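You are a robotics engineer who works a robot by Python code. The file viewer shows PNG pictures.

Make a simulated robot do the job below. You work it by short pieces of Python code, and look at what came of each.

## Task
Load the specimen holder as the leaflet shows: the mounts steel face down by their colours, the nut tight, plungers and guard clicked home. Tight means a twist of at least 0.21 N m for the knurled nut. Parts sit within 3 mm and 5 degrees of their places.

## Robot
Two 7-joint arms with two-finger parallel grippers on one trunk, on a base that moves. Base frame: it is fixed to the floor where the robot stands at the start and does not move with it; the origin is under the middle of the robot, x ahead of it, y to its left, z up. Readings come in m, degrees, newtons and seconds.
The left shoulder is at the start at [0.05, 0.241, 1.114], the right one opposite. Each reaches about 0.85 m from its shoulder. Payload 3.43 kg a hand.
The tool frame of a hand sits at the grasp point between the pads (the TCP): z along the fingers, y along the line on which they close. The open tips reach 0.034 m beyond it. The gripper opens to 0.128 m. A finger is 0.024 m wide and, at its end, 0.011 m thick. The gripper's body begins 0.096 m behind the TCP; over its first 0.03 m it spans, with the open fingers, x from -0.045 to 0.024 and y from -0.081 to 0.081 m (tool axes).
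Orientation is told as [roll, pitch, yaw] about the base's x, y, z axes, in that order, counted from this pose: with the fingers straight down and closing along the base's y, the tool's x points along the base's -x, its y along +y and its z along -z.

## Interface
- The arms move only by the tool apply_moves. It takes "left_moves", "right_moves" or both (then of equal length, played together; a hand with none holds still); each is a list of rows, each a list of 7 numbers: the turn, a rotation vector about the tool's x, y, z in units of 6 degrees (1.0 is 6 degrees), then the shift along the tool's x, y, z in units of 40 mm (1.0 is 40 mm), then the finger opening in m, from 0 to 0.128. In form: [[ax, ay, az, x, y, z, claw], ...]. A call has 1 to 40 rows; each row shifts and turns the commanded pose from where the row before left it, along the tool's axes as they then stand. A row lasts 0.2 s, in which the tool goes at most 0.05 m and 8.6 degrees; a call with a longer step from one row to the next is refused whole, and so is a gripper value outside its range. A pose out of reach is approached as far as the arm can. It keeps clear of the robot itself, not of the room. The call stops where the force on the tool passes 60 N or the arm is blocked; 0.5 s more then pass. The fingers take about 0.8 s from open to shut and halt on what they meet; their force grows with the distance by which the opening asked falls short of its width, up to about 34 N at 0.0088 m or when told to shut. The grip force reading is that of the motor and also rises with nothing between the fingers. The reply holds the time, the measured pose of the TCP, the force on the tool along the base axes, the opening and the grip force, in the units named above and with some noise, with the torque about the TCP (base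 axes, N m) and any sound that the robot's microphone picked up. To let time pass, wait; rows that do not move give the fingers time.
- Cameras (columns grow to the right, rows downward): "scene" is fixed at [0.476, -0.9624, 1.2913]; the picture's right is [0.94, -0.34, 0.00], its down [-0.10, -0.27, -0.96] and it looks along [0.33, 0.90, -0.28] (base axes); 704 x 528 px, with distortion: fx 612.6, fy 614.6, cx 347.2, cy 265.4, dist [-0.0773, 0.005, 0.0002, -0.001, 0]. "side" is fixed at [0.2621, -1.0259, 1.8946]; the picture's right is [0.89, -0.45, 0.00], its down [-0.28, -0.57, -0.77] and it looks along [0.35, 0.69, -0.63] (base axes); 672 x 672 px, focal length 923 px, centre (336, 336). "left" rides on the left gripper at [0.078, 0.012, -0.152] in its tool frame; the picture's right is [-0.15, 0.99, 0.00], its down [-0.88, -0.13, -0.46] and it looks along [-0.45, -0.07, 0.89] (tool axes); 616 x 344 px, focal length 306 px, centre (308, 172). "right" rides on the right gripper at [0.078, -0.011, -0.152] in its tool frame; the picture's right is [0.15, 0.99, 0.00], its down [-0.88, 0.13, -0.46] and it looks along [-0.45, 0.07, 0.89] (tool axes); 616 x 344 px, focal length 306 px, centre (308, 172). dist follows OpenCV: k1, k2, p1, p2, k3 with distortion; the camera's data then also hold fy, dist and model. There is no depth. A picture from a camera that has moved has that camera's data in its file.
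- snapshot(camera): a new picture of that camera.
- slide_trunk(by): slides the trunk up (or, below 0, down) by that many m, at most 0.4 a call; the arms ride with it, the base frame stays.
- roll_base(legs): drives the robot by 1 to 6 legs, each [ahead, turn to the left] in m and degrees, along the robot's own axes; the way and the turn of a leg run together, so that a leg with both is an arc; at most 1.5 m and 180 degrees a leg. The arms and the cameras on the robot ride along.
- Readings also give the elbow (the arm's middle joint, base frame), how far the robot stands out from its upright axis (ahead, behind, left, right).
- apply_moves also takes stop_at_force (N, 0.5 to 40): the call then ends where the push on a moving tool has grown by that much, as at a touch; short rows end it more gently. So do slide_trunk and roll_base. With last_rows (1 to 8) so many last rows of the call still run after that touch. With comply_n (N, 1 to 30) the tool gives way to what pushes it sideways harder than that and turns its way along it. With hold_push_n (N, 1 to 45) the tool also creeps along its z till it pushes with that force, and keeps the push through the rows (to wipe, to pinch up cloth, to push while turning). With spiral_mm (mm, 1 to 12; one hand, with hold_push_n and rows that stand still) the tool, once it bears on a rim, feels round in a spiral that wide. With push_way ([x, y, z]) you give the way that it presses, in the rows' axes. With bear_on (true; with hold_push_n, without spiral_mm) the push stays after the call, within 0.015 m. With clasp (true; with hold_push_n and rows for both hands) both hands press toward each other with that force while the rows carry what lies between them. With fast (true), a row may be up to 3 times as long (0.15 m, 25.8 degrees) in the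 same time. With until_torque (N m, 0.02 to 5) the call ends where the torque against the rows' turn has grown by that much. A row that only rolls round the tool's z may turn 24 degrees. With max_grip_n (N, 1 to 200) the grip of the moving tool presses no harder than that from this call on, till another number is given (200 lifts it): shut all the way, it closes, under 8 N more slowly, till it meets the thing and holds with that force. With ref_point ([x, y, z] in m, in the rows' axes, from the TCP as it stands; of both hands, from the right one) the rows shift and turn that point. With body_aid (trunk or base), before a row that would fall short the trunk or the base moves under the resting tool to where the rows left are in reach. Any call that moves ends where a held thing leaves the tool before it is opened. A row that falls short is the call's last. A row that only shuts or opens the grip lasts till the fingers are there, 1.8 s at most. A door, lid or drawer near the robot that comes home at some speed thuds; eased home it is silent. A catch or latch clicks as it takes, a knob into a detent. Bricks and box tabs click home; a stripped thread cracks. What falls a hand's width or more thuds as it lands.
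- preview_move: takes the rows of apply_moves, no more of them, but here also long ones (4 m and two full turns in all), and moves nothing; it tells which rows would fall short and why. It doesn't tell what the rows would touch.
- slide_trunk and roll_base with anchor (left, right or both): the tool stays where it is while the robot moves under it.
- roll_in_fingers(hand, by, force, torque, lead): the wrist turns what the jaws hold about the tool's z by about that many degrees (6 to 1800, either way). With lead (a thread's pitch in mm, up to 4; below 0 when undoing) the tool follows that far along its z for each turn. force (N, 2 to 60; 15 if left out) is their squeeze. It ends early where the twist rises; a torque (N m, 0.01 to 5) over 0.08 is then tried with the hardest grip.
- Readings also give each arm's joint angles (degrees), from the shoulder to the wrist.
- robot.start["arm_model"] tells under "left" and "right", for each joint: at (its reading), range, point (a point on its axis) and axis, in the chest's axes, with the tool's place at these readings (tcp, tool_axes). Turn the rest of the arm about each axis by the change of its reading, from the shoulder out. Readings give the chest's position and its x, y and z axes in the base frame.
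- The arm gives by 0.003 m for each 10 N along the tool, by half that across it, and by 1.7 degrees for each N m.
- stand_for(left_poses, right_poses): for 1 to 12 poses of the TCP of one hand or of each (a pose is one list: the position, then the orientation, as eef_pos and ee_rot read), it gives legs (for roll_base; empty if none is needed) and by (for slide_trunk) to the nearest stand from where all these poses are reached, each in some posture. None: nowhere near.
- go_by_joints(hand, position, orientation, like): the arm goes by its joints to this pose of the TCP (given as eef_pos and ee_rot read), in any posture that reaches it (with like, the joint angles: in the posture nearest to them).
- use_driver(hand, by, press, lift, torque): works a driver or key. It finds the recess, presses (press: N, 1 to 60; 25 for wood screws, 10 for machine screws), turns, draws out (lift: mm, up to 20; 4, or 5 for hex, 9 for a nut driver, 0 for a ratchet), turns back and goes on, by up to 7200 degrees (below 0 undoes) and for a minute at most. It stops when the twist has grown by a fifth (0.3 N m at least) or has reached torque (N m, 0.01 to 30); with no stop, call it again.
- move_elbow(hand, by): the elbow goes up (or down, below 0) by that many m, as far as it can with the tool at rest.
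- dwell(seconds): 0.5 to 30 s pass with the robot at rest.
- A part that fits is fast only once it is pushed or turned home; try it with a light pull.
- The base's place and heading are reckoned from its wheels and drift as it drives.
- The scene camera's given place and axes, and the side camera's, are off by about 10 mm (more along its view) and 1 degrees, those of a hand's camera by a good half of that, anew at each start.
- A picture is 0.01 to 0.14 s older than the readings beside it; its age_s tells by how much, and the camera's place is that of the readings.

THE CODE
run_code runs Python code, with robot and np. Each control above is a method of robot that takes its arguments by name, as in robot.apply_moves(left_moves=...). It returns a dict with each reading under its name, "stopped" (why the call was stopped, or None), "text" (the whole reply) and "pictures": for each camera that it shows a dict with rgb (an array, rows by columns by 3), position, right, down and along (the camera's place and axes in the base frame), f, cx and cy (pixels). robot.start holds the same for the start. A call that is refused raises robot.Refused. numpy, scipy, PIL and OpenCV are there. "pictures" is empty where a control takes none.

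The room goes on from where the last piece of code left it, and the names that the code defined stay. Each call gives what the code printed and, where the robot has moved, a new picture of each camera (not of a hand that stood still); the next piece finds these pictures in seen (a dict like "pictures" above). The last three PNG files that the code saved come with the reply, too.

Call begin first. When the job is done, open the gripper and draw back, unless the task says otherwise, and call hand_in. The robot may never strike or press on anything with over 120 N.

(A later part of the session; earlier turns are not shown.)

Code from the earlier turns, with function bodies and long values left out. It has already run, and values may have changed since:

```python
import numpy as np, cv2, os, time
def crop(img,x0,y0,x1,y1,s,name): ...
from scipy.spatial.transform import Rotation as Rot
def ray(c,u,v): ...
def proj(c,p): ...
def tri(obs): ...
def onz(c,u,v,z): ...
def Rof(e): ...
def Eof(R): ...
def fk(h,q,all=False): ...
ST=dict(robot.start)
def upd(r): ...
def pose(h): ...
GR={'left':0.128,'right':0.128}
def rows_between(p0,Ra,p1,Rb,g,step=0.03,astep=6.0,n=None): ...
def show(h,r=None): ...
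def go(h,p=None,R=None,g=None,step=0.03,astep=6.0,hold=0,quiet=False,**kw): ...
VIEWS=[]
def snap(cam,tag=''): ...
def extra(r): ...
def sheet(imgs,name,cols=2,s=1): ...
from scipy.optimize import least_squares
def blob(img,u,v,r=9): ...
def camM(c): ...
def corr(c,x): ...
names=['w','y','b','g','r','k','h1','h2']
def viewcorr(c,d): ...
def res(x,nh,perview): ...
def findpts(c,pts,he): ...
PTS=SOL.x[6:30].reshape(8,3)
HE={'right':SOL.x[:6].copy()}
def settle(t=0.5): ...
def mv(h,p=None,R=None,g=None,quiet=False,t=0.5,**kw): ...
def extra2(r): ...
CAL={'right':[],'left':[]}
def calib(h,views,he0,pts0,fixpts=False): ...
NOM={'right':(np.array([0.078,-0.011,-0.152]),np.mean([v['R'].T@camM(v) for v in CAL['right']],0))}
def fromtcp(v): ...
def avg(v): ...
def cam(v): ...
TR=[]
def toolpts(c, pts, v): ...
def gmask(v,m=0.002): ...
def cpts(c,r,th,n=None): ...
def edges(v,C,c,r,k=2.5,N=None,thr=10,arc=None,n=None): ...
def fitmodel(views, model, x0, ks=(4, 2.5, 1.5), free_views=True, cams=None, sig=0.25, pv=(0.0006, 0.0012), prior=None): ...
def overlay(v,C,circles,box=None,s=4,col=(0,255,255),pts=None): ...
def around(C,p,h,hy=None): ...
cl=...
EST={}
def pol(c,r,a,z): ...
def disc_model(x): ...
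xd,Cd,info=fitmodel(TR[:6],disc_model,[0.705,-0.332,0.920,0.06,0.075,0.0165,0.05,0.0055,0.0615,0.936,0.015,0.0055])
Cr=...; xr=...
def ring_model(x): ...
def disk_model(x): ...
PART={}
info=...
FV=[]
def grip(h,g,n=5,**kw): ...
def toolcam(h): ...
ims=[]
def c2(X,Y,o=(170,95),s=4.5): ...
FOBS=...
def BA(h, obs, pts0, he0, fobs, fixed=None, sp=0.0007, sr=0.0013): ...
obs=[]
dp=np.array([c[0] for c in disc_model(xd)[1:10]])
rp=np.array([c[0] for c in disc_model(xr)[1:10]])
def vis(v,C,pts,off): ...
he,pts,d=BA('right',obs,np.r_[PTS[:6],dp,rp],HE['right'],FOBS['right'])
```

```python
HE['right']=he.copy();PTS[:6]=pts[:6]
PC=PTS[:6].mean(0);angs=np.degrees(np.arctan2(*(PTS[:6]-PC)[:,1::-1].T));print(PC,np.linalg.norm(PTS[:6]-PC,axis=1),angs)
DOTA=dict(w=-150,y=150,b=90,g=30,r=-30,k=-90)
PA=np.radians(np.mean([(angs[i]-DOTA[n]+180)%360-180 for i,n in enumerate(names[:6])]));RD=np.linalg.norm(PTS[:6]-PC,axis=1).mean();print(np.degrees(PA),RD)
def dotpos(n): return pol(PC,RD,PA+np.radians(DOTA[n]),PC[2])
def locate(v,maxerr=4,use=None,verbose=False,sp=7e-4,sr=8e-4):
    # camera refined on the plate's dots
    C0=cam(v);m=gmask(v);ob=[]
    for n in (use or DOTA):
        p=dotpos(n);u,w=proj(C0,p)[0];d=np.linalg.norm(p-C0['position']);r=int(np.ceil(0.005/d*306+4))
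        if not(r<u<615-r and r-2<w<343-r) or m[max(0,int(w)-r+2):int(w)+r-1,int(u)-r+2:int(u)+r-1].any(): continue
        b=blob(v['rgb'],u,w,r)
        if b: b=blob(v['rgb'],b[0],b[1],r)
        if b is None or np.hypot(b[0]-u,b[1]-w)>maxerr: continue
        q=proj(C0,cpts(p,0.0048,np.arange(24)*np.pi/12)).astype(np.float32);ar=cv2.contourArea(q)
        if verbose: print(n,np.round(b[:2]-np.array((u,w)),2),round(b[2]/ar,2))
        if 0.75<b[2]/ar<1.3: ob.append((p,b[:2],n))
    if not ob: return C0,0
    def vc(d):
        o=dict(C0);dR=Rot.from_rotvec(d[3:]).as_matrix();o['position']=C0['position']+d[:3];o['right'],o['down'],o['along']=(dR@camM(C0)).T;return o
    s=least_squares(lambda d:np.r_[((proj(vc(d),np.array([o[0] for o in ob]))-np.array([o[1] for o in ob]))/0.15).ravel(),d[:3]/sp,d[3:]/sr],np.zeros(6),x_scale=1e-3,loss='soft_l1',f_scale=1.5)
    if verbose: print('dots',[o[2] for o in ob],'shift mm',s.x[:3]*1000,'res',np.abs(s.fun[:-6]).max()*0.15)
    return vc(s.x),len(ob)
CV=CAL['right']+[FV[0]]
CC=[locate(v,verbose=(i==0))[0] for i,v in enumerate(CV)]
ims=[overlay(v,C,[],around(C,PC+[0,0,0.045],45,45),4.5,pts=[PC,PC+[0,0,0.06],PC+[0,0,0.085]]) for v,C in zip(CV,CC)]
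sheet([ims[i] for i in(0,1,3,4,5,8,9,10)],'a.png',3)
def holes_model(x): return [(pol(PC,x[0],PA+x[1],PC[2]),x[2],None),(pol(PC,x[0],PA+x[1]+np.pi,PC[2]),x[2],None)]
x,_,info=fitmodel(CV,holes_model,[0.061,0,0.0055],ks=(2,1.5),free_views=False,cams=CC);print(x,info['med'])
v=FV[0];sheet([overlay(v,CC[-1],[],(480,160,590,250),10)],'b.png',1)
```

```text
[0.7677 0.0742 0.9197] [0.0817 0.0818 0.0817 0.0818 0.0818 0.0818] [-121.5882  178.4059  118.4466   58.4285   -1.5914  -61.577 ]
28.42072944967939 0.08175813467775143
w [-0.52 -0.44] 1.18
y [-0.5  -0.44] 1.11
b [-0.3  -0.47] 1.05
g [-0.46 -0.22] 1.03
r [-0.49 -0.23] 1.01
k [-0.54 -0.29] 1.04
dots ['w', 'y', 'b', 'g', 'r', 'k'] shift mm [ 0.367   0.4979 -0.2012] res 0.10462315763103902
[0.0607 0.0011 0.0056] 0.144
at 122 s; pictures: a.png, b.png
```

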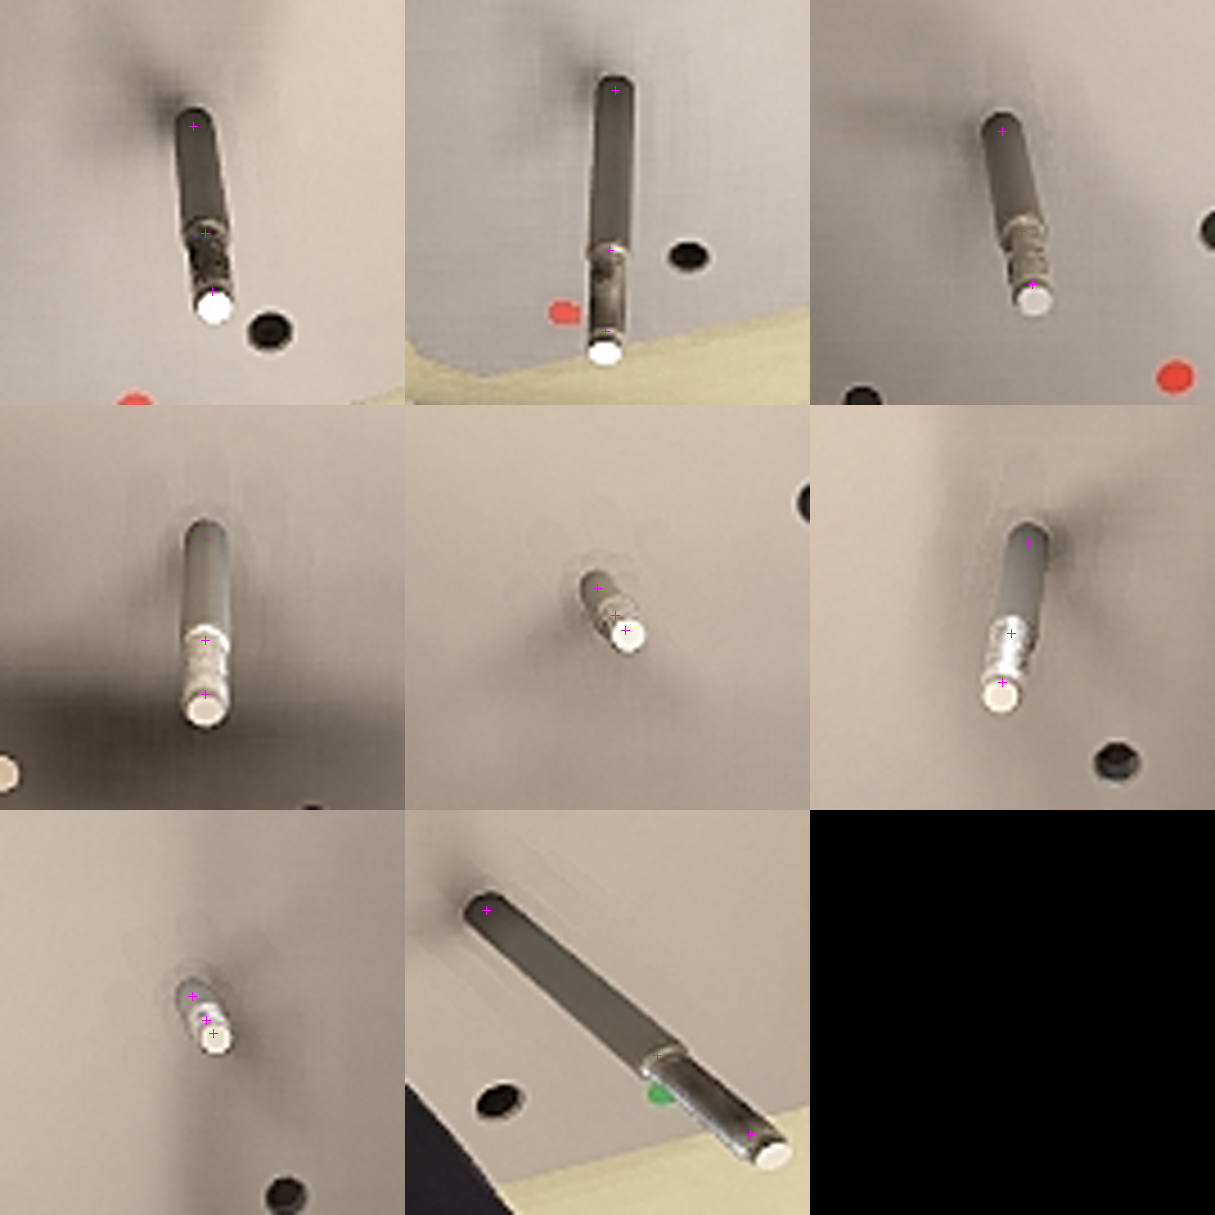

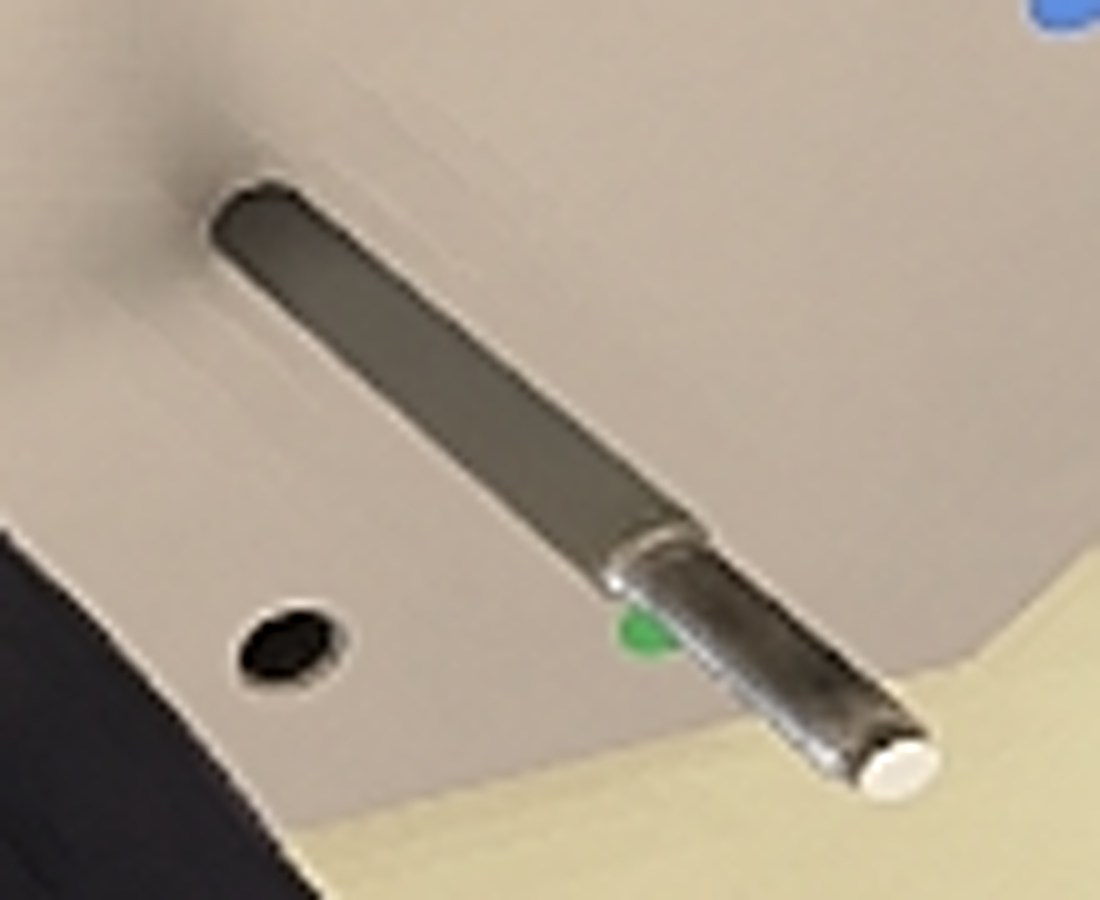

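```python
def truetcp(v,C):
    tc=toolcam(v['cam']);R=camM(C)@camM(tc).T;return C['position']-R@tc['position'],R
def rel(h,d=(0,0,0),rot=(0,0,0),n=None,step=0.02,astep=6,hold=0,t=0.5,g=None,quiet=True,**kw):
    # world-frame relative move of the commanded pose (rot: world rotvec, degrees)
    p0,Ra=pose(h);Rb=Rot.from_rotvec(np.radians(rot)).as_matrix()@Ra
    if g is not None:GR[h]=g
    rows=rows_between(p0,Ra,p0+np.array(d,float),Rb,GR[h],step,astep,n)+[[0,0,0,0,0,0,GR[h]]]*hold
    r=upd(robot.apply_moves(**{h+'_moves':rows},**kw));st=r['stopped'];extra2(r)
    if t: settle(t);ST['stopped']=st
    if not quiet: show(h)
    return r
mv('right',[0.76,0.075,1.07],[0,0,-60],g=0.06)
v=snap('right');C,n=locate(v);p00,_=truetcp(v,C);cmd=np.zeros(3);print(n,p00)
for d in [(1,0,0),(1,0,0),(-1,0,0),(0,1,0),(0,-1,0),(0,-0.5,0),(0.5,0,0),(0,0,-5),(0,0,20),(0,0,-15),(-20,0,0),(20,0,0)]:
    rel('right',np.array(d)/1000);cmd+=d;v=snap('right');C,n=locate(v,sp=3e-3);p,R=truetcp(v,C)
    pc,Rc=truetcp(v,corr(v,HE['right']))
    print(d,n,'true-cmd',np.round((p-p00)*1000-cmd,2),'read-true',np.round((v['tcp']-p)*1000,2),'cam-true',np.round((pc-p)*1000,2),np.round(Eof(R),2),ST['right_ee_rot'])
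```

```text
right t 125.4 pos [0.7596, 0.0765, 1.0679] rot [0.1, 0.0, -59.9] F [0.4, 0.3, -0.3] M [0.02, -0.04, -0.02] w 0.0603 gf 0.1 q [110.8, -5.4, -105.4, 63.9, -63.6, 84.3, -54.7] stop None
4 [0.7587 0.0774 1.0682]
(1, 0, 0) 4 true-cmd [ 0.04 -0.59 -0.24] read-true [0.24 0.69 0.3 ] cam-true [-0.64 -0.44 -0.15] [  0.07   0.23 -59.85] [0.1, 0.2, -59.8]
(1, 0, 0) 4 true-cmd [ 0.88 -0.41 -0.14] read-true [-0.5   0.11 -0.59] cam-true [-1.79 -0.33  0.06] [  0.04   0.18 -59.83] [0.1, 0.2, -59.8]
(-1, 0, 0) 4 true-cmd [ 0.94 -0.21  0.04] read-true [ 0.44 -0.48 -0.27] cam-true [-1.    0.81 -0.26] [  0.1    0.24 -59.82] [0.1, 0.2, -59.8]
(0, 1, 0) 4 true-cmd [ 0.92 -1.22 -0.02] read-true [ 0.45 -0.47 -0.31] cam-true [-1.02  0.82 -0.3 ] [  0.09   0.24 -59.82] [0.1, 0.2, -59.8]
(0, -1, 0) 4 true-cmd [ 0.91 -0.2   0.01] read-true [ 0.47 -0.5  -0.34] cam-true [-0.98  0.79 -0.33] [  0.1    0.24 -59.82] [0.1, 0.2, -59.8]
(0, -0.5, 0) 4 true-cmd [ 0.73 -0.51 -0.08] read-true [ 0.25 -0.79 -0.46] cam-true [-0.2  -1.94  0.38] [  0.02   0.19 -59.82] [0.1, 0.2, -59.8]
(0.5, 0, 0) 4 true-cmd [ 1.18 -0.68 -0.09] read-true [-0.8  -0.92 -0.24] cam-true [ 0.96 -0.77 -0.21] [  0.01   0.15 -59.83] [0.0, 0.1, -59.8]
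(0, 0, -5) 4 true-cmd [ 1.16 -0.59 -0.27] read-true [ 0.12 -0.01  1.03] cam-true [-0.52 -1.87  1.88] [ -0.02   0.14 -59.82] [0.0, 0.1, -59.8]
(0, 0, 20) 4 true-cmd [ 0.34 -0.53  0.07] read-true [ 0.54 -0.56 -0.21] cam-true [ 0.03 -0.75 -0.04] [ -0.     0.13 -59.85] [0.0, 0.1, -59.8]
(0, 0, -15) 4 true-cmd [-0.01 -1.36 -0.26] read-true [ 1.69 -0.74 -1.08] cam-true [ 0.17 -0.32  1.24] [  0.01   0.16 -59.83] [0.0, 0.1, -59.8]
(-20, 0, 0) 4 true-cmd [ 1.08 -0.84  0.42] read-true [ 0.1  -0.16 -0.16] cam-true [-0.3  -1.76  0.05] [  0.06   0.13 -59.8 ] [0.1, 0.1, -59.7]
(20, 0, 0) 4 true-cmd [ 0.57 -1.05  1.14] read-true [-0.29 -0.85 -0.27] cam-true [ 0.29 -0.47  0.89] [  0.09   0.14 -59.82] [0.1, 0.1, -59.7]
at 138 s; pictures: scene, right, side
```

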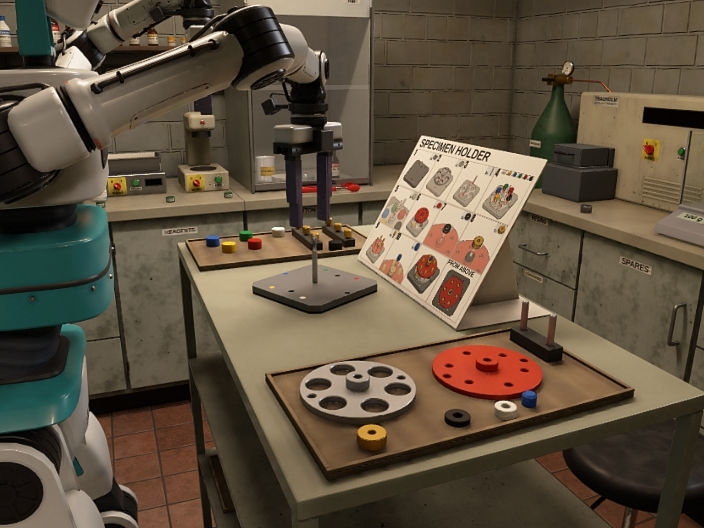

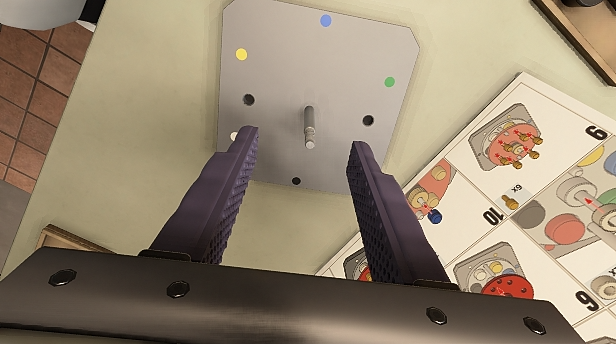

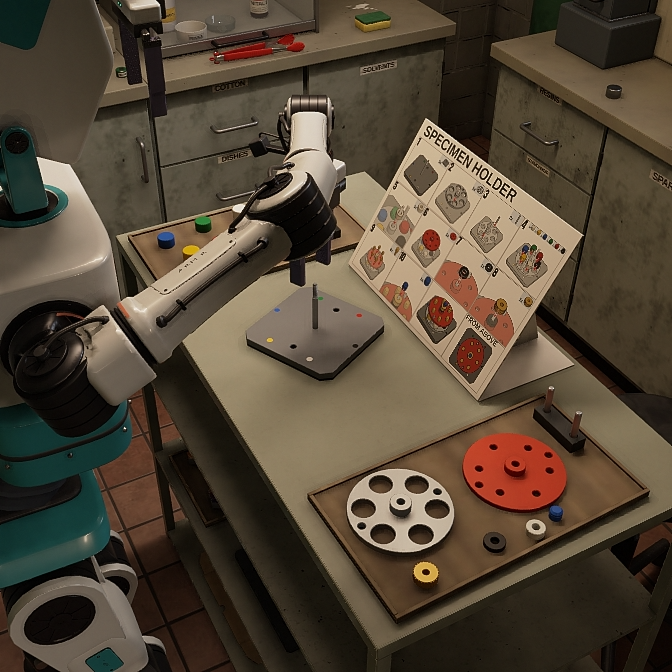

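```python
def avg(v):
    if v['cam'] not in NOM: return v
    a=fromtcp(v);o=dict(v)
    o['position']=0.68*a['position']+0.32*v['position']
    M=camM(a)*0.6+camM(v)*0.4;U,_,Vt=np.linalg.svd(M);o['right'],o['down'],o['along']=(U@Vt).T
    return o
mv('right',[0.70,-0.33,1.10],[0,0,-86],g=0.06)
mv('left',[0.70,0.30,1.15],[0,0,20])
for p,e in [([0.73,0.07,1.08],[0,0,0]),([0.68,0.08,1.08],[0,-15,0]),([0.77,0.07,1.09],[-10,10,0]),([0.74,0.06,1.08],[0,0,45]),([0.76,0.05,1.08],[0,0,90]),([0.75,0.07,1.10],[0,20,90]),([0.77,0.05,1.15],[0,0,90]),([0.78,0.06,1.08],[0,0,135]),([0.785,0.08,1.08],[0,0,179]),([0.76,0.08,1.13],[-10,15,170]),([0.74,0.08,1.07],[0,0,100]),([0.74,0.10,1.07],[0,0,30])]:
    mv('left',p,e);CAL['left'].append(snap('left','cal2'))
NOM['left']=(np.array([0.078,0.012,-0.152]),np.mean([v['R'].T@camM(v) for v in CAL['left']],0))
print(np.mean([v['R'].T@(v['position']-v['tcp']) for v in CAL['left']],0))
FL=[]
for g in(0.128,0.06,0.03):
    grip('left',g);FL.append(snap('left','fing'))
HE['left']=np.zeros(6)
sheet([overlay(v,cam(v),[],(150,0,470,260),1,pts=[dotpos(n) for n in DOTA]) for v in CAL['left']],'a.png',4)
ims=[]
for v in FL:
    w=v['w']/2;pts=[[x,s*y,z] for s in(1,-1) for x in(-0.012,0.012) for y in(w,) for z in(0.034,)]
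    ims.append(overlay(v,toolcam('left'),[],(170,95,440,195) ,4.5,pts=pts))
sheet(ims,'b.png',1)
```

```text
right t 141.6 pos [0.699, -0.3269, 1.1012] rot [0.2, -0.2, -86.3] F [-0.3, -0.3, 0.1] M [-0.04, 0.0, 0.0] w 0.0603 gf 0.0 q [130.1, 63.2, -118.0, 107.0, -71.5, 93.2, -53.5] stop None
left t 143.7 pos [0.7015, 0.3012, 1.1482] rot [0.2, -0.1, 20.0] F [0.9, 0.7, -0.1] M [-0.02, -0.02, -0.02] w 0.1278 gf 0.1 q [140.0, 53.3, -124.4, 102.8, -61.7, 92.2, -119.1] stop None
left t 146.5 pos [0.7288, 0.0709, 1.0829] rot [-0.1, 0.2, 0.2] F [0.6, 0.1, 0.7] M [-0.02, -0.01, 0.0] w 0.1278 gf 0.1 q [123.6, 18.3, -116.0, 93.0, -57.8, 76.4, -116.8] stop None
left t 148.0 pos [0.6822, 0.0805, 1.0781] rot [0.0, -15.1, 0.0] F [0.2, -0.3, 0.4] M [-0.04, -0.01, 0.06] w 0.1278 gf 0.0 q [134.9, 22.5, -119.5, 118.5, -71.7, 63.2, -95.7] stop None
left t 149.9 pos [0.7705, 0.0688, 1.0903] rot [-9.8, 9.7, 0.1] F [0.5, 0.8, -0.4] M [0.03, -0.01, 0.02] w 0.1278 gf 0.0 q [115.2, 18.3, -112.1, 74.1, -49.3, 83.4, -131.1] stop None
left t 152.4 pos [0.7386, 0.0608, 1.0801] rot [0.0, 0.3, 44.9] F [0.7, 0.0, 0.1] M [0.0, -0.02, -0.02] w 0.1278 gf 0.1 q [128.3, 13.1, -123.7, 89.9, -50.1, 71.4, -76.8] stop None
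left t 154.8 pos [0.7601, 0.0503, 1.081] rot [0.4, -0.2, 89.9] F [-0.8, 0.5, 0.3] M [0.01, -0.03, 0.0] w 0.1278 gf 0.1 q [129.0, 7.4, -128.6, 82.5, -44.2, 70.7, -37.6] stop None
left t 156.6 pos [0.7491, 0.0703, 1.1006] rot [-0.4, 20.2, 90.1] F [0.1, -0.5, 0.6] M [0.0, 0.01, 0.0] w 0.1278 gf 0.1 q [128.7, 27.3, -124.6, 94.9, -42.6, 59.6, -42.9] stop None
left t 158.3 pos [0.7691, 0.0494, 1.1482] rot [0.2, -0.1, 89.9] F [0.5, -0.4, -0.1] M [-0.01, 0.01, -0.02] w 0.1278 gf 0.0 q [132.0, 6.9, -124.9, 74.2, -41.6, 80.7, -40.8] stop None
left t 160.8 pos [0.7823, 0.0599, 1.0808] rot [0.0, -0.1, 135.0] F [-0.8, 0.4, -0.8] M [0.01, 0.02, 0.02] w 0.1278 gf 0.1 q [125.7, 8.4, -127.0, 77.9, -47.0, 73.2, 5.7] stop None
left t 163.2 pos [0.7847, 0.079, 1.0812] rot [0.2, 0.0, 179.0] F [-0.4, -0.2, -0.1] M [0.01, 0.02, 0.02] w 0.1278 gf 0.1 q [126.0, 11.5, -127.4, 79.4, -48.1, 73.2, 48.2] stop None
left t 165.0 pos [0.76, 0.0795, 1.1294] rot [-10.0, 15.2, 169.9] F [-0.3, 0.2, 0.5] M [0.02, -0.01, 0.0] w 0.1278 gf 0.1 q [140.7, 10.6, -127.8, 97.2, -58.8, 67.1, 57.1] stop None
left t 168.4 pos [0.7391, 0.0822, 1.0689] rot [0.0, -0.2, 100.1] F [0.2, 0.2, 1.4] M [0.02, 0.0, -0.04] w 0.1278 gf 0.1 q [121.8, 19.3, -116.7, 92.5, -60.1, 75.9, -17.9] stop None
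left t 171.8 pos [0.741, 0.099, 1.0713] rot [-0.2, -0.2, 30.2] F [-0.2, -0.1, -0.7] M [0.01, 0.01, 0.0] w 0.1278 gf 0.1 q [115.1, 25.1, -107.8, 94.4, -68.0, 82.2, -85.7] stop None
[ 0.0779  0.0117 -0.1514]
left t 173.3 pos [0.741, 0.099, 1.0714] rot [-0.2, -0.2, 30.2] F [-0.3, -0.4, 0.5] M [0.0, 0.01, 0.0] w 0.1278 gf 0.0 q [115.1, 25.1, -107.8, 94.4, -68.0, 82.2, -85.7] stop None
left t 175.6 pos [0.741, 0.099, 1.0714] rot [-0.2, -0.2, 30.2] F [-0.3, -0.1, -0.6] M [0.02, 0.01, 0.01] w 0.0597 gf 0.1 q [115.1, 25.1, -107.8, 94.4, -68.0, 82.2, -85.7] stop None
left t 177.7 pos [0.741, 0.099, 1.0714] rot [-0.2, -0.2, 30.2] F [0.2, 0.3, 0.4] M [0.02, -0.05, -0.01] w 0.0296 gf 0.2 q [115.1, 25.1, -107.8, 94.4, -68.0, 82.2, -85.7] stop None
at 178 s; pictures: scene, right, left, side, a.png, b.png
```

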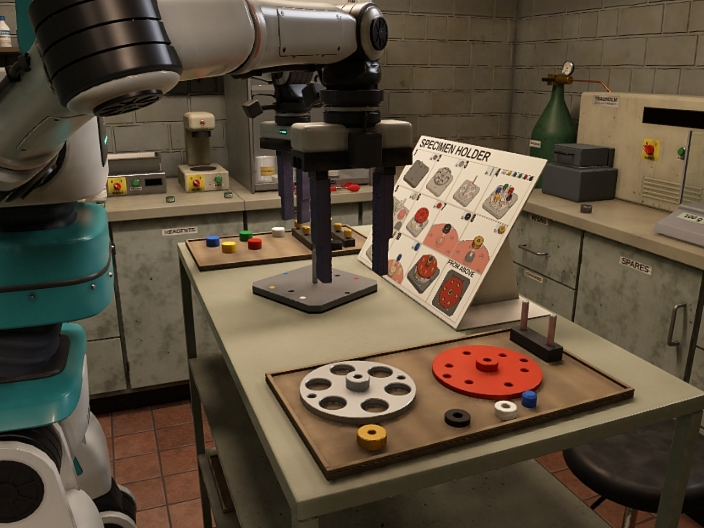

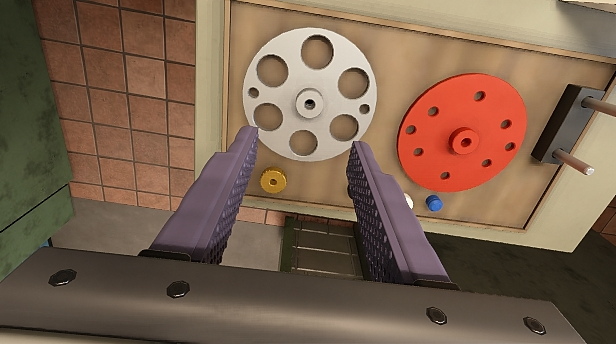

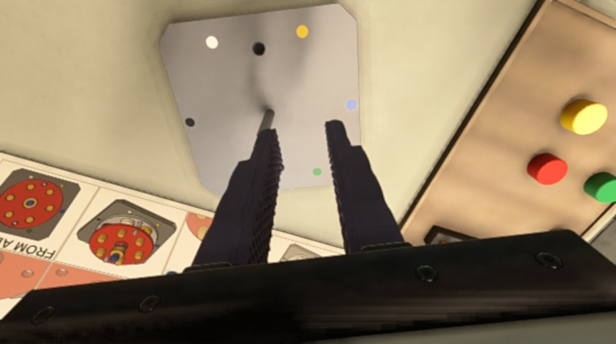

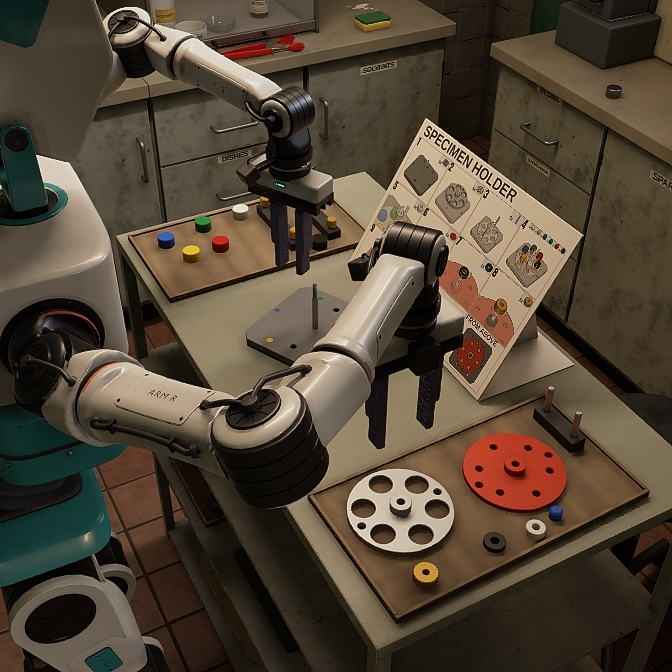

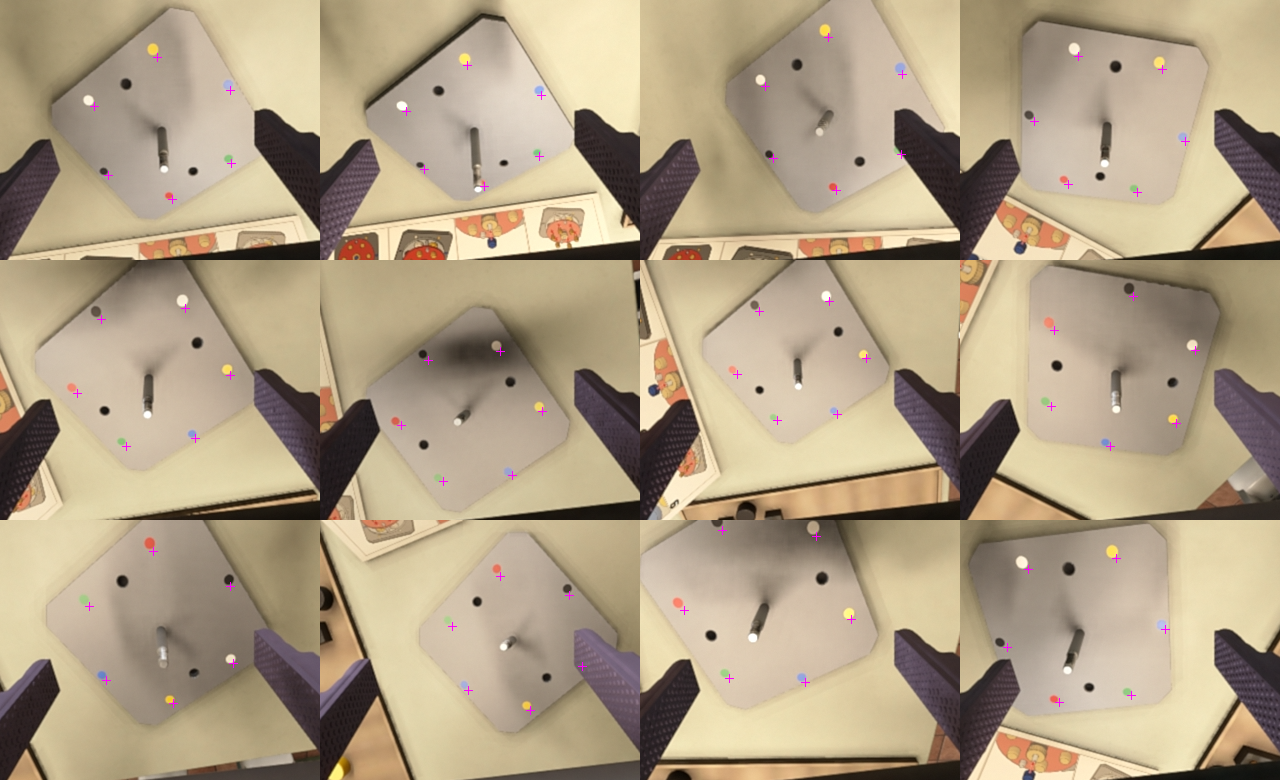

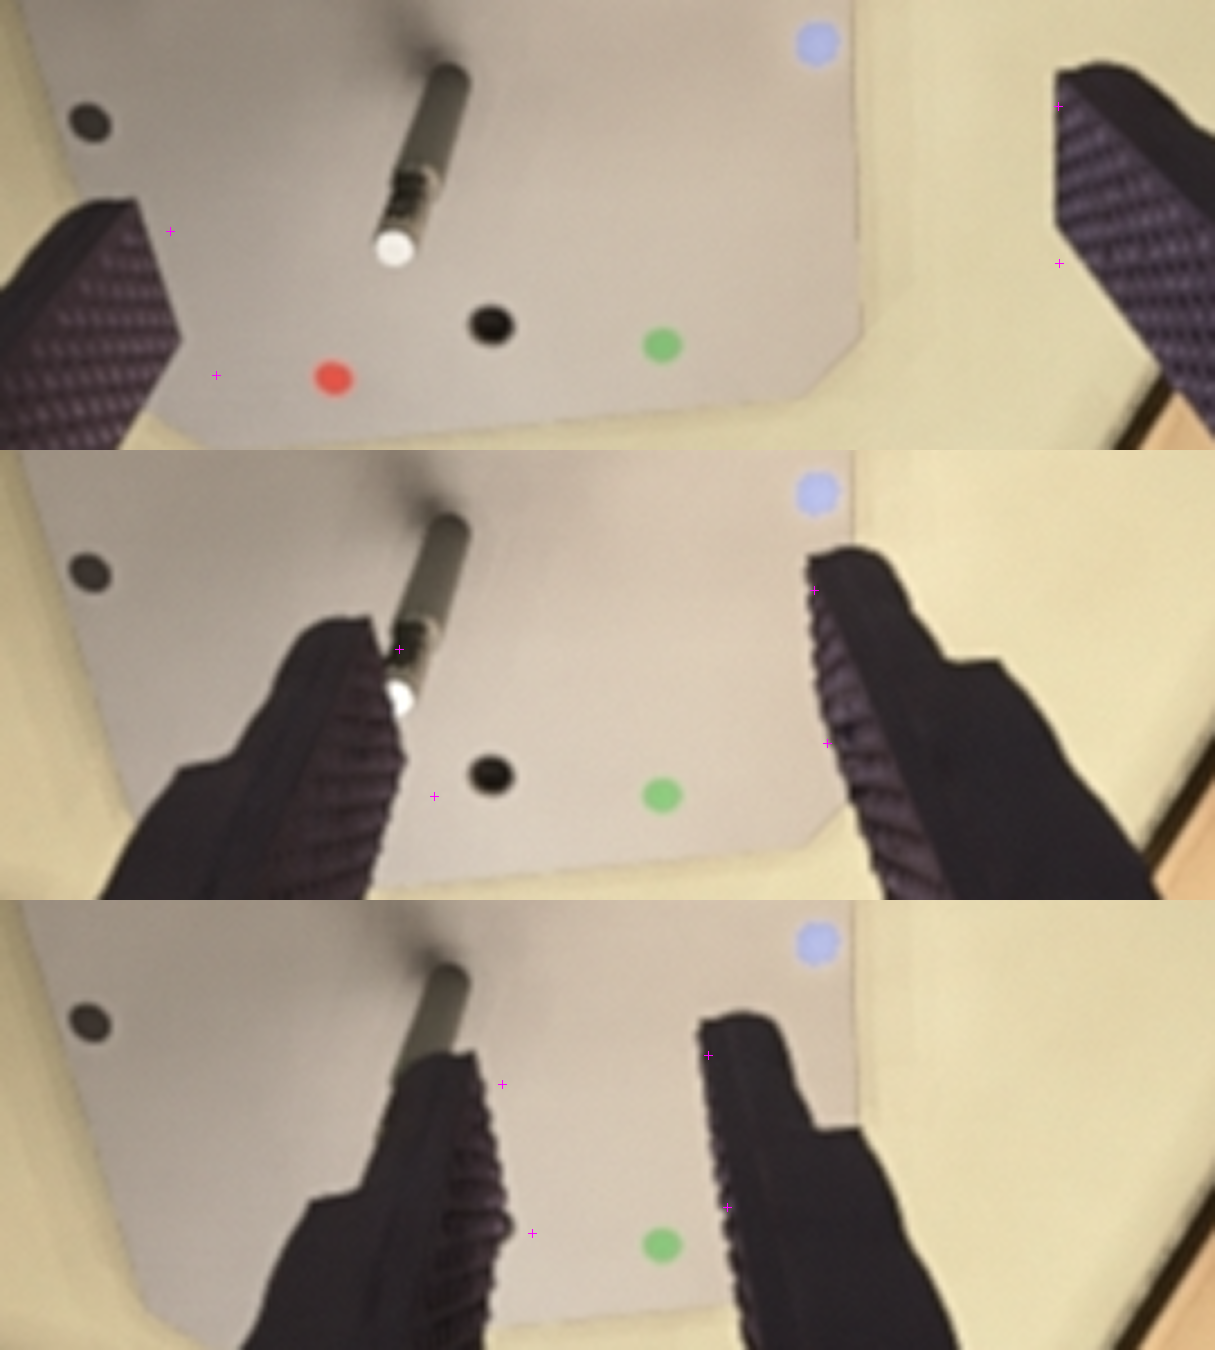

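```python
FOBS['left']=[([0.012,-0.0639,0.034],c2(135,199)),([-0.012,-0.0639,0.034],c2(182,340)),([0.012,0.0639,0.034],c2(1058,73)),([-0.012,0.0639,0.034],c2(1057,222)),
([0.012,-0.02985,0.034],c2(370,166)),([-0.012,-0.02985,0.034],c2(406,312)),([0.012,0.02985,0.034],c2(808,106)),([0.012,-0.0148,0.034],c2(474,151)),([0.012,0.0148,0.034],c2(699,121))]
DP=np.array([dotpos(n) for n in names[:6]])
he=np.array([0.003,0.004,0.004,0,0,0.])
for it in range(2):
    obs=[]
    for v in CAL['left']:
        f=findpts(avg(v),DP,he);o=[(names.index(n),a[0],a[1]) for n,a in f.items() if np.hypot(a[2],a[3])<(3.5,1.8)[it]]
        if it: print(len(o),end=' ')
        if len(o)>=3: obs.append((v,o,1))
    he,pts,d=BA('left',obs,DP,he,FOBS['left'],fixed=1e-3)
print((pts-DP)*1000);print(d*np.array([1000]*3+[57.3]*3))
HE['left']=he.copy()
```

```text
rms 0.03730373589237515 he [-0.0736  2.7205  7.0901] [-0.359   0.7622 -0.191 ] sd [0.3669 0.3258 0.4548] [0.0774 0.092  0.1348]
view sd [0.4776 0.436  0.4282 0.0163 0.0153 0.0333]
finger res [[-0.2949  0.0724 -0.2516 -0.3258  0.689   0.6949 -0.8343  1.4238 -1.075 ]
 [-0.6227  1.6089 -0.5729  2.6261 -0.5382  1.2845 -0.258  -0.4536 -0.2585]]
6 5 5 6 6 6 6 6 6 6 3 4 rms 0.17127856462000215 he [0.0349 2.7347 7.0855] [-0.355   0.7339 -0.1793] sd [0.373  0.3263 0.4571] [0.0775 0.0933 0.135 ]
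view sd [0.4662 0.4373 0.509  0.0179 0.0155 0.0322]
finger res [[-0.3022  0.0767 -0.2802 -0.3361  0.6635  0.684  -0.8703  1.393  -1.1111]
 [-0.5961  1.6279 -0.6034  2.6013 -0.5247  1.2936 -0.2711 -0.4463 -0.2644]]
[[ 0.5636  0.3479  0.054 ]
 [ 0.7016 -0.0651 -0.0707]
 [ 0.3878 -0.4135  0.0717]
 [-0.0421 -0.2743  0.1114]
 [-0.0758  0.148  -0.045 ]
 [ 0.1925  0.3775 -0.0829]]
[[ 0.4725  0.3243 -0.3689  0.018  -0.0059 -0.032 ]
 [-0.399  -0.5172  0.2398 -0.0312  0.0165  0.0233]
 [ 0.0486  0.6875  0.2483  0.0172  0.0019 -0.0343]
 [ 0.1509 -0.0068  0.7601  0.0022 -0.0146  0.0362]
 [ 0.1806  0.3491  0.4482  0.0122 -0.0017 -0.0331]
 [-0.5064  0.3707 -0.1634  0.0105  0.0056  0.0053]
 [-0.0748 -0.7549 -0.2405 -0.033   0.0114 -0.0108]
 [-0.1051 -0.6683  0.3338 -0.0226 -0.005   0.0777]
 [ 0.2802  0.3126 -0.2065 -0.0007 -0.0114 -0.0231]
 [-0.952  -0.0596 -1.2579  0.0175  0.041   0.0125]
 [ 0.6431 -0.2591  0.3461 -0.0037 -0.0171 -0.0196]
 [-0.7643  0.0804 -0.3717  0.0085  0.0129 -0.0078]]
at 178 s; pictures: none, as the robot has not moved
```

```python
TL=[]
mv('left',[0.70,0.30,1.10],[0,0,10],g=0.128)
for p,e in [([0.70,0.42,1.02],[0,0,10]),([0.70,0.45,1.02],[0,0,90]),([0.68,0.42,1.02],[0,0,179]),([0.83,0.40,1.04],[0,0,179]),([0.85,0.42,1.04],[0,0,90]),([0.84,0.42,1.03],[0,0,15]),([0.88,0.38,1.04],[0,-10,10])]:
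    mv('left',p,e);TL.append(snap('left','trayL'))
sheet([v['rgb'] for v in TL],'a.png')
```

```text
left t 180.2 pos [0.7009, 0.3004, 1.1] rot [0.2, 0.1, 9.7] F [-0.6, -0.1, -0.7] M [0.0, -0.01, 0.03] w 0.1276 gf 0.0 q [122.4, 59.0, -109.1, 107.1, -71.8, 94.2, -124.4] stop None
left t 182.1 pos [0.7017, 0.42, 1.0173] rot [0.2, 0.2, 9.8] F [0.5, -0.4, -0.2] M [0.0, 0.01, 0.0] w 0.1276 gf 0.1 q [115.6, 73.8, -114.4, 102.3, -83.1, 89.0, -143.4] stop None
left t 185.8 pos [0.6971, 0.4496, 1.0223] rot [-0.1, 0.2, 90.4] F [-0.7, -0.9, 0.1] M [-0.05, 0.04, 0.0] w 0.1276 gf 0.1 q [118.7, 76.5, -116.7, 99.6, -83.3, 89.9, -68.3] stop None
left t 189.6 pos [0.6805, 0.4207, 1.0193] rot [-0.1, 0.2, 178.7] F [0.5, -0.4, 0.6] M [0.04, 0.01, 0.02] w 0.1276 gf 0.1 q [115.3, 78.1, -113.2, 107.4, -84.9, 89.9, 26.8] stop None
left t 191.8 pos [0.8301, 0.3987, 1.039] rot [-0.1, -0.2, 179.4] F [0.3, 0.0, 0.0] M [0.03, 0.0, 0.01] w 0.1276 gf 0.0 q [106.9, 49.1, -109.9, 68.3, -77.2, 87.7, 16.1] stop None
left t 195.6 pos [0.8492, 0.4213, 1.0419] rot [0.0, 0.2, 89.7] F [0.1, 0.0, -0.8] M [0.0, -0.02, 0.0] w 0.1276 gf 0.0 q [103.9, 46.3, -106.2, 58.1, -78.6, 89.8, -80.0] stop None
left t 199.1 pos [0.8398, 0.4197, 1.0292] rot [-0.1, -0.3, 15.2] F [0.4, -0.4, 0.4] M [0.04, -0.01, 0.0] w 0.1276 gf 0.1 q [102.3, 48.9, -104.4, 62.6, -80.6, 89.0, -152.5] stop None
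left t 200.5 pos [0.8799, 0.3818, 1.0392] rot [0.0, -9.8, 10.1] F [-0.1, 0.6, 0.1] M [-0.01, -0.02, 0.03] w 0.1276 gf 0.0 q [102.7, 46.2, -103.1, 66.9, -85.4, 81.4, -150.1] stop None
at 200 s; pictures: scene, left, side, a.png
```

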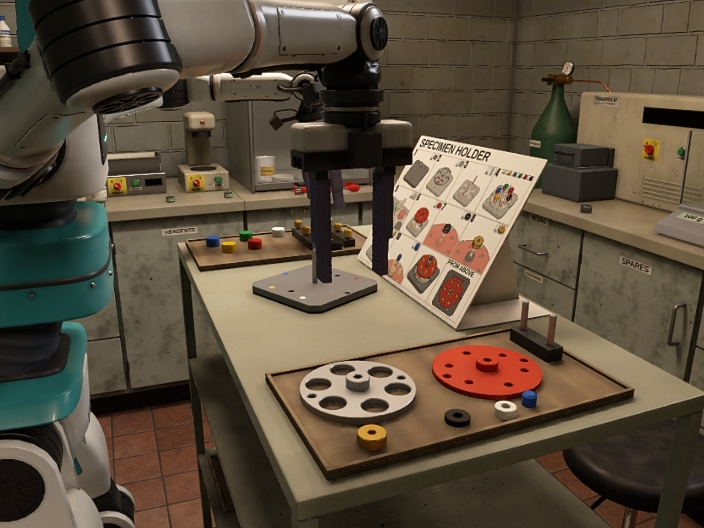

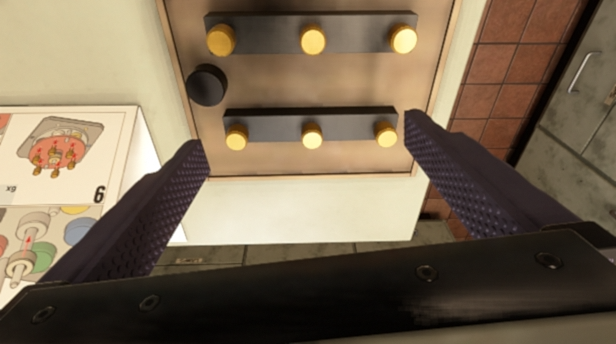

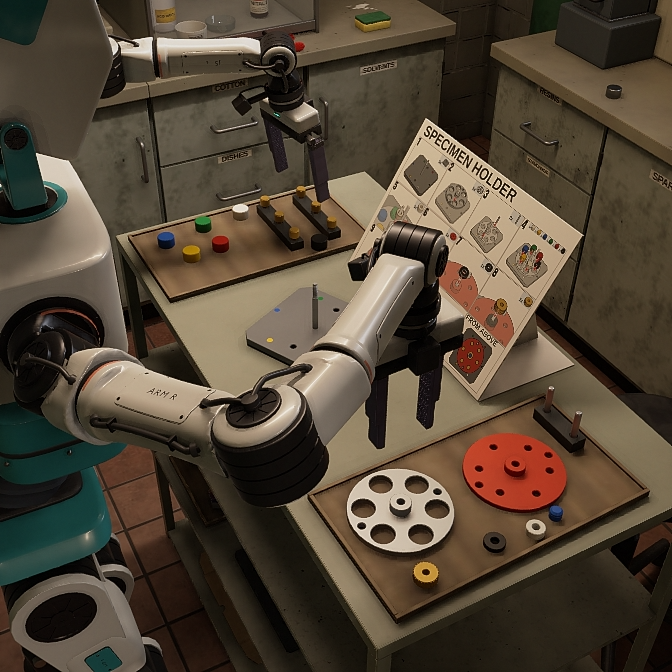

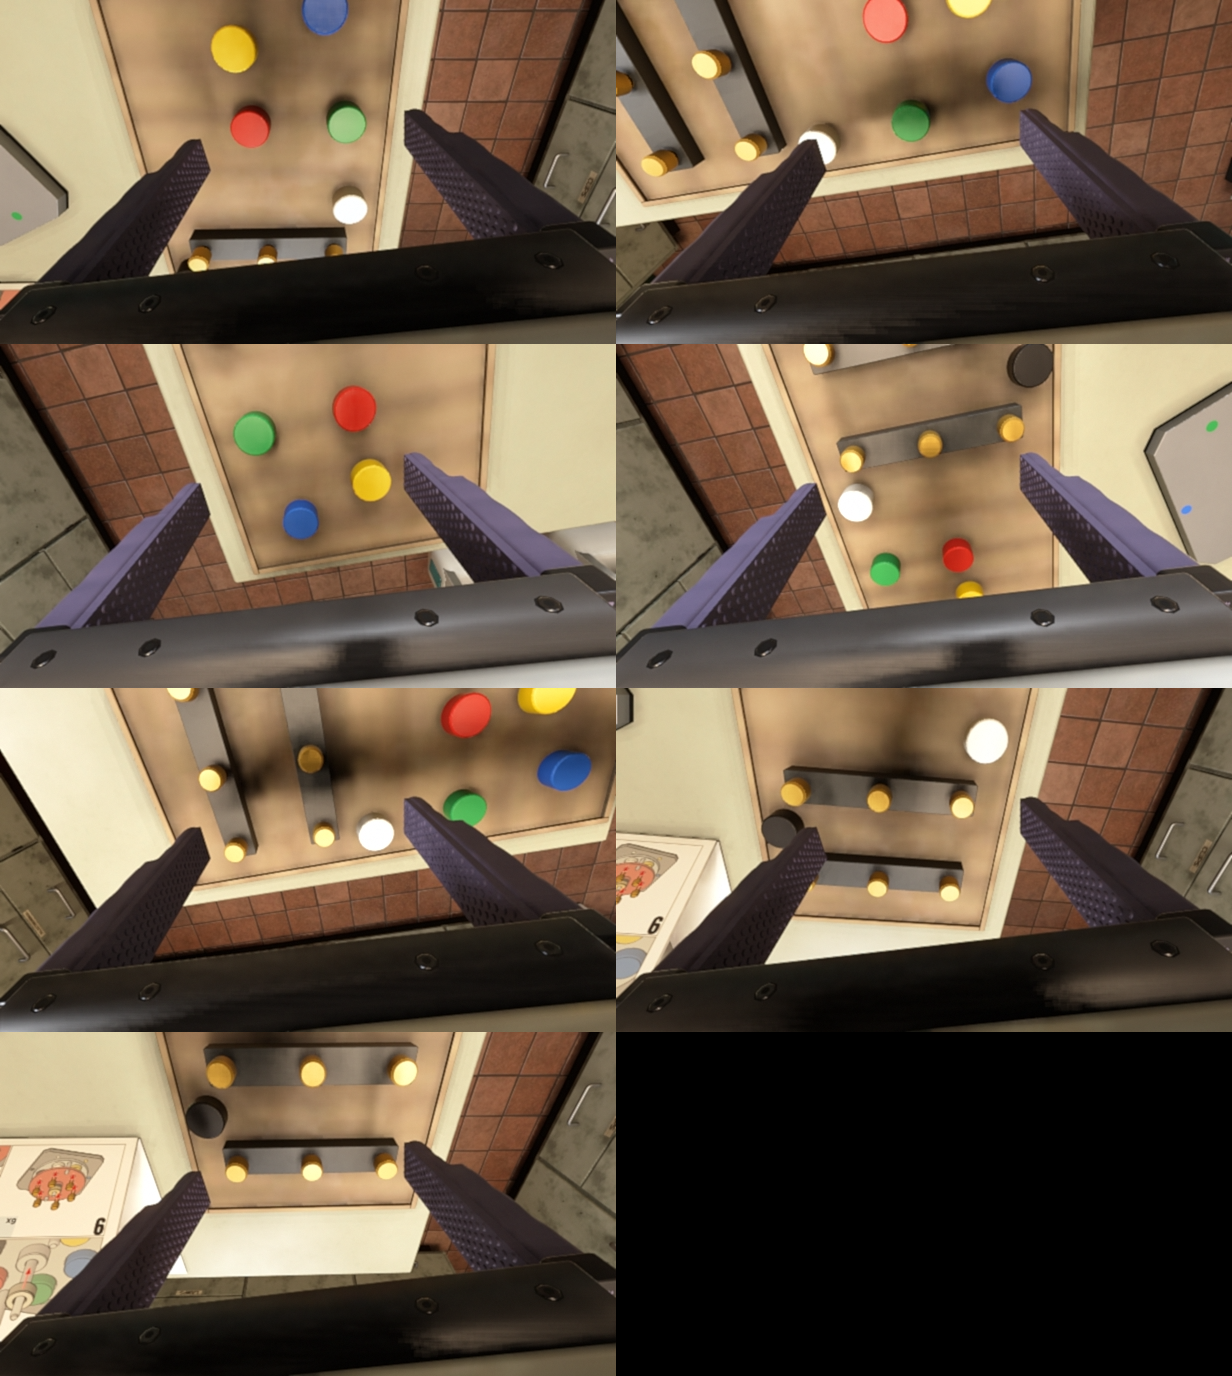

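```python
mv('left',[0.66,0.40,1.12],[0,0,20])
DG=[0.0726,0.0166,0.0498,0.0058,0.0608,0.0145,0.0144,0.0057]  # R, rp, Rp, rh, Rh, hub height, rhub, rb
RG=[0.0726,0.006,0.0498,0.0059,0.0608,0.0118,0.0142,0.0057]
def plate_circles(c,a,G,Rm=None):
    Rm=np.eye(3) if Rm is None else Rm;c=np.array(c);n=Rm[:,2]
    P_=lambda r,t,z=0:c+Rm@np.array([r*np.cos(t),r*np.sin(t),z])
    L=[(c,G[0],(70,180),n)]+[(P_(G[2],a+np.radians(30+60*i)),G[1],None,n) for i in range(6)]+[(P_(G[4],a+np.pi*i),G[3],None,n) for i in range(2)]
    return L+[(P_(0,0,G[5]),G[6],None,n),(P_(0,0,G[5]),G[7],None,n)]
def fit_plate(v,C,G,c,a,tilt=False,ks=(4,2.5,1.5,1.5)):
    m=(lambda x:plate_circles(x[:3],x[3],G,Rot.from_rotvec([x[4],x[5],0]).as_matrix())) if tilt else (lambda x:plate_circles(x[:3],x[3],G))
    x,_,info=fitmodel([v],m,list(c)+[a]+([0,0] if tilt else []),ks=ks,free_views=False,cams=[C])
    return x,m(x),info
mv('right',[0.7043,-0.3321,1.02],[0,0,-86.5],g=0.05)
mv('right',[0.7043,-0.3321,0.985],[0,0,-86.5],step=0.015)
v=snap('right');C=cam(v);x,cs,info=fit_plate(v,C,DG,[0.7043,-0.3321,0.920],np.radians(3.6));tp,tR=truetcp(v,C)
print(x,np.degrees(x[3]),info['med'],'disc - tcp',(x[:3]-tp)*1000)
sheet([overlay(v,C,cs,(150,0,460,240),4)],'a.png',1)
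```

```text
left t 203.0 pos [0.6613, 0.4005, 1.1209] rot [0.2, -0.2, 19.8] F [1.0, -0.1, 0.9] M [-0.06, 0.03, -0.04] w 0.1276 gf 0.0 q [119.0, 75.9, -98.1, 108.0, -77.0, 106.9, -126.9] stop None
right t 204.5 pos [0.7053, -0.3317, 1.0178] rot [-0.1, -0.1, -86.2] F [-0.2, 0.4, -0.2] M [0.01, -0.02, 0.02] w 0.05 gf 0.1 q [121.2, 64.0, -123.3, 108.9, -79.0, 81.5, -53.3] stop None
right t 205.9 pos [0.7042, -0.3322, 0.9872] rot [0.0, -0.1, -86.7] F [0.4, -0.6, 0.4] M [0.04, 0.0, -0.04] w 0.05 gf 0.0 q [117.3, 64.1, -124.4, 109.2, -81.9, 77.5, -52.3] stop None
[ 0.705  -0.3323  0.9204  0.064 ] 3.6676844149540373 0.271 disc - tcp [  0.8544  -0.1038 -66.7598]
at 206 s; pictures: scene, right, left, side, a.png
```

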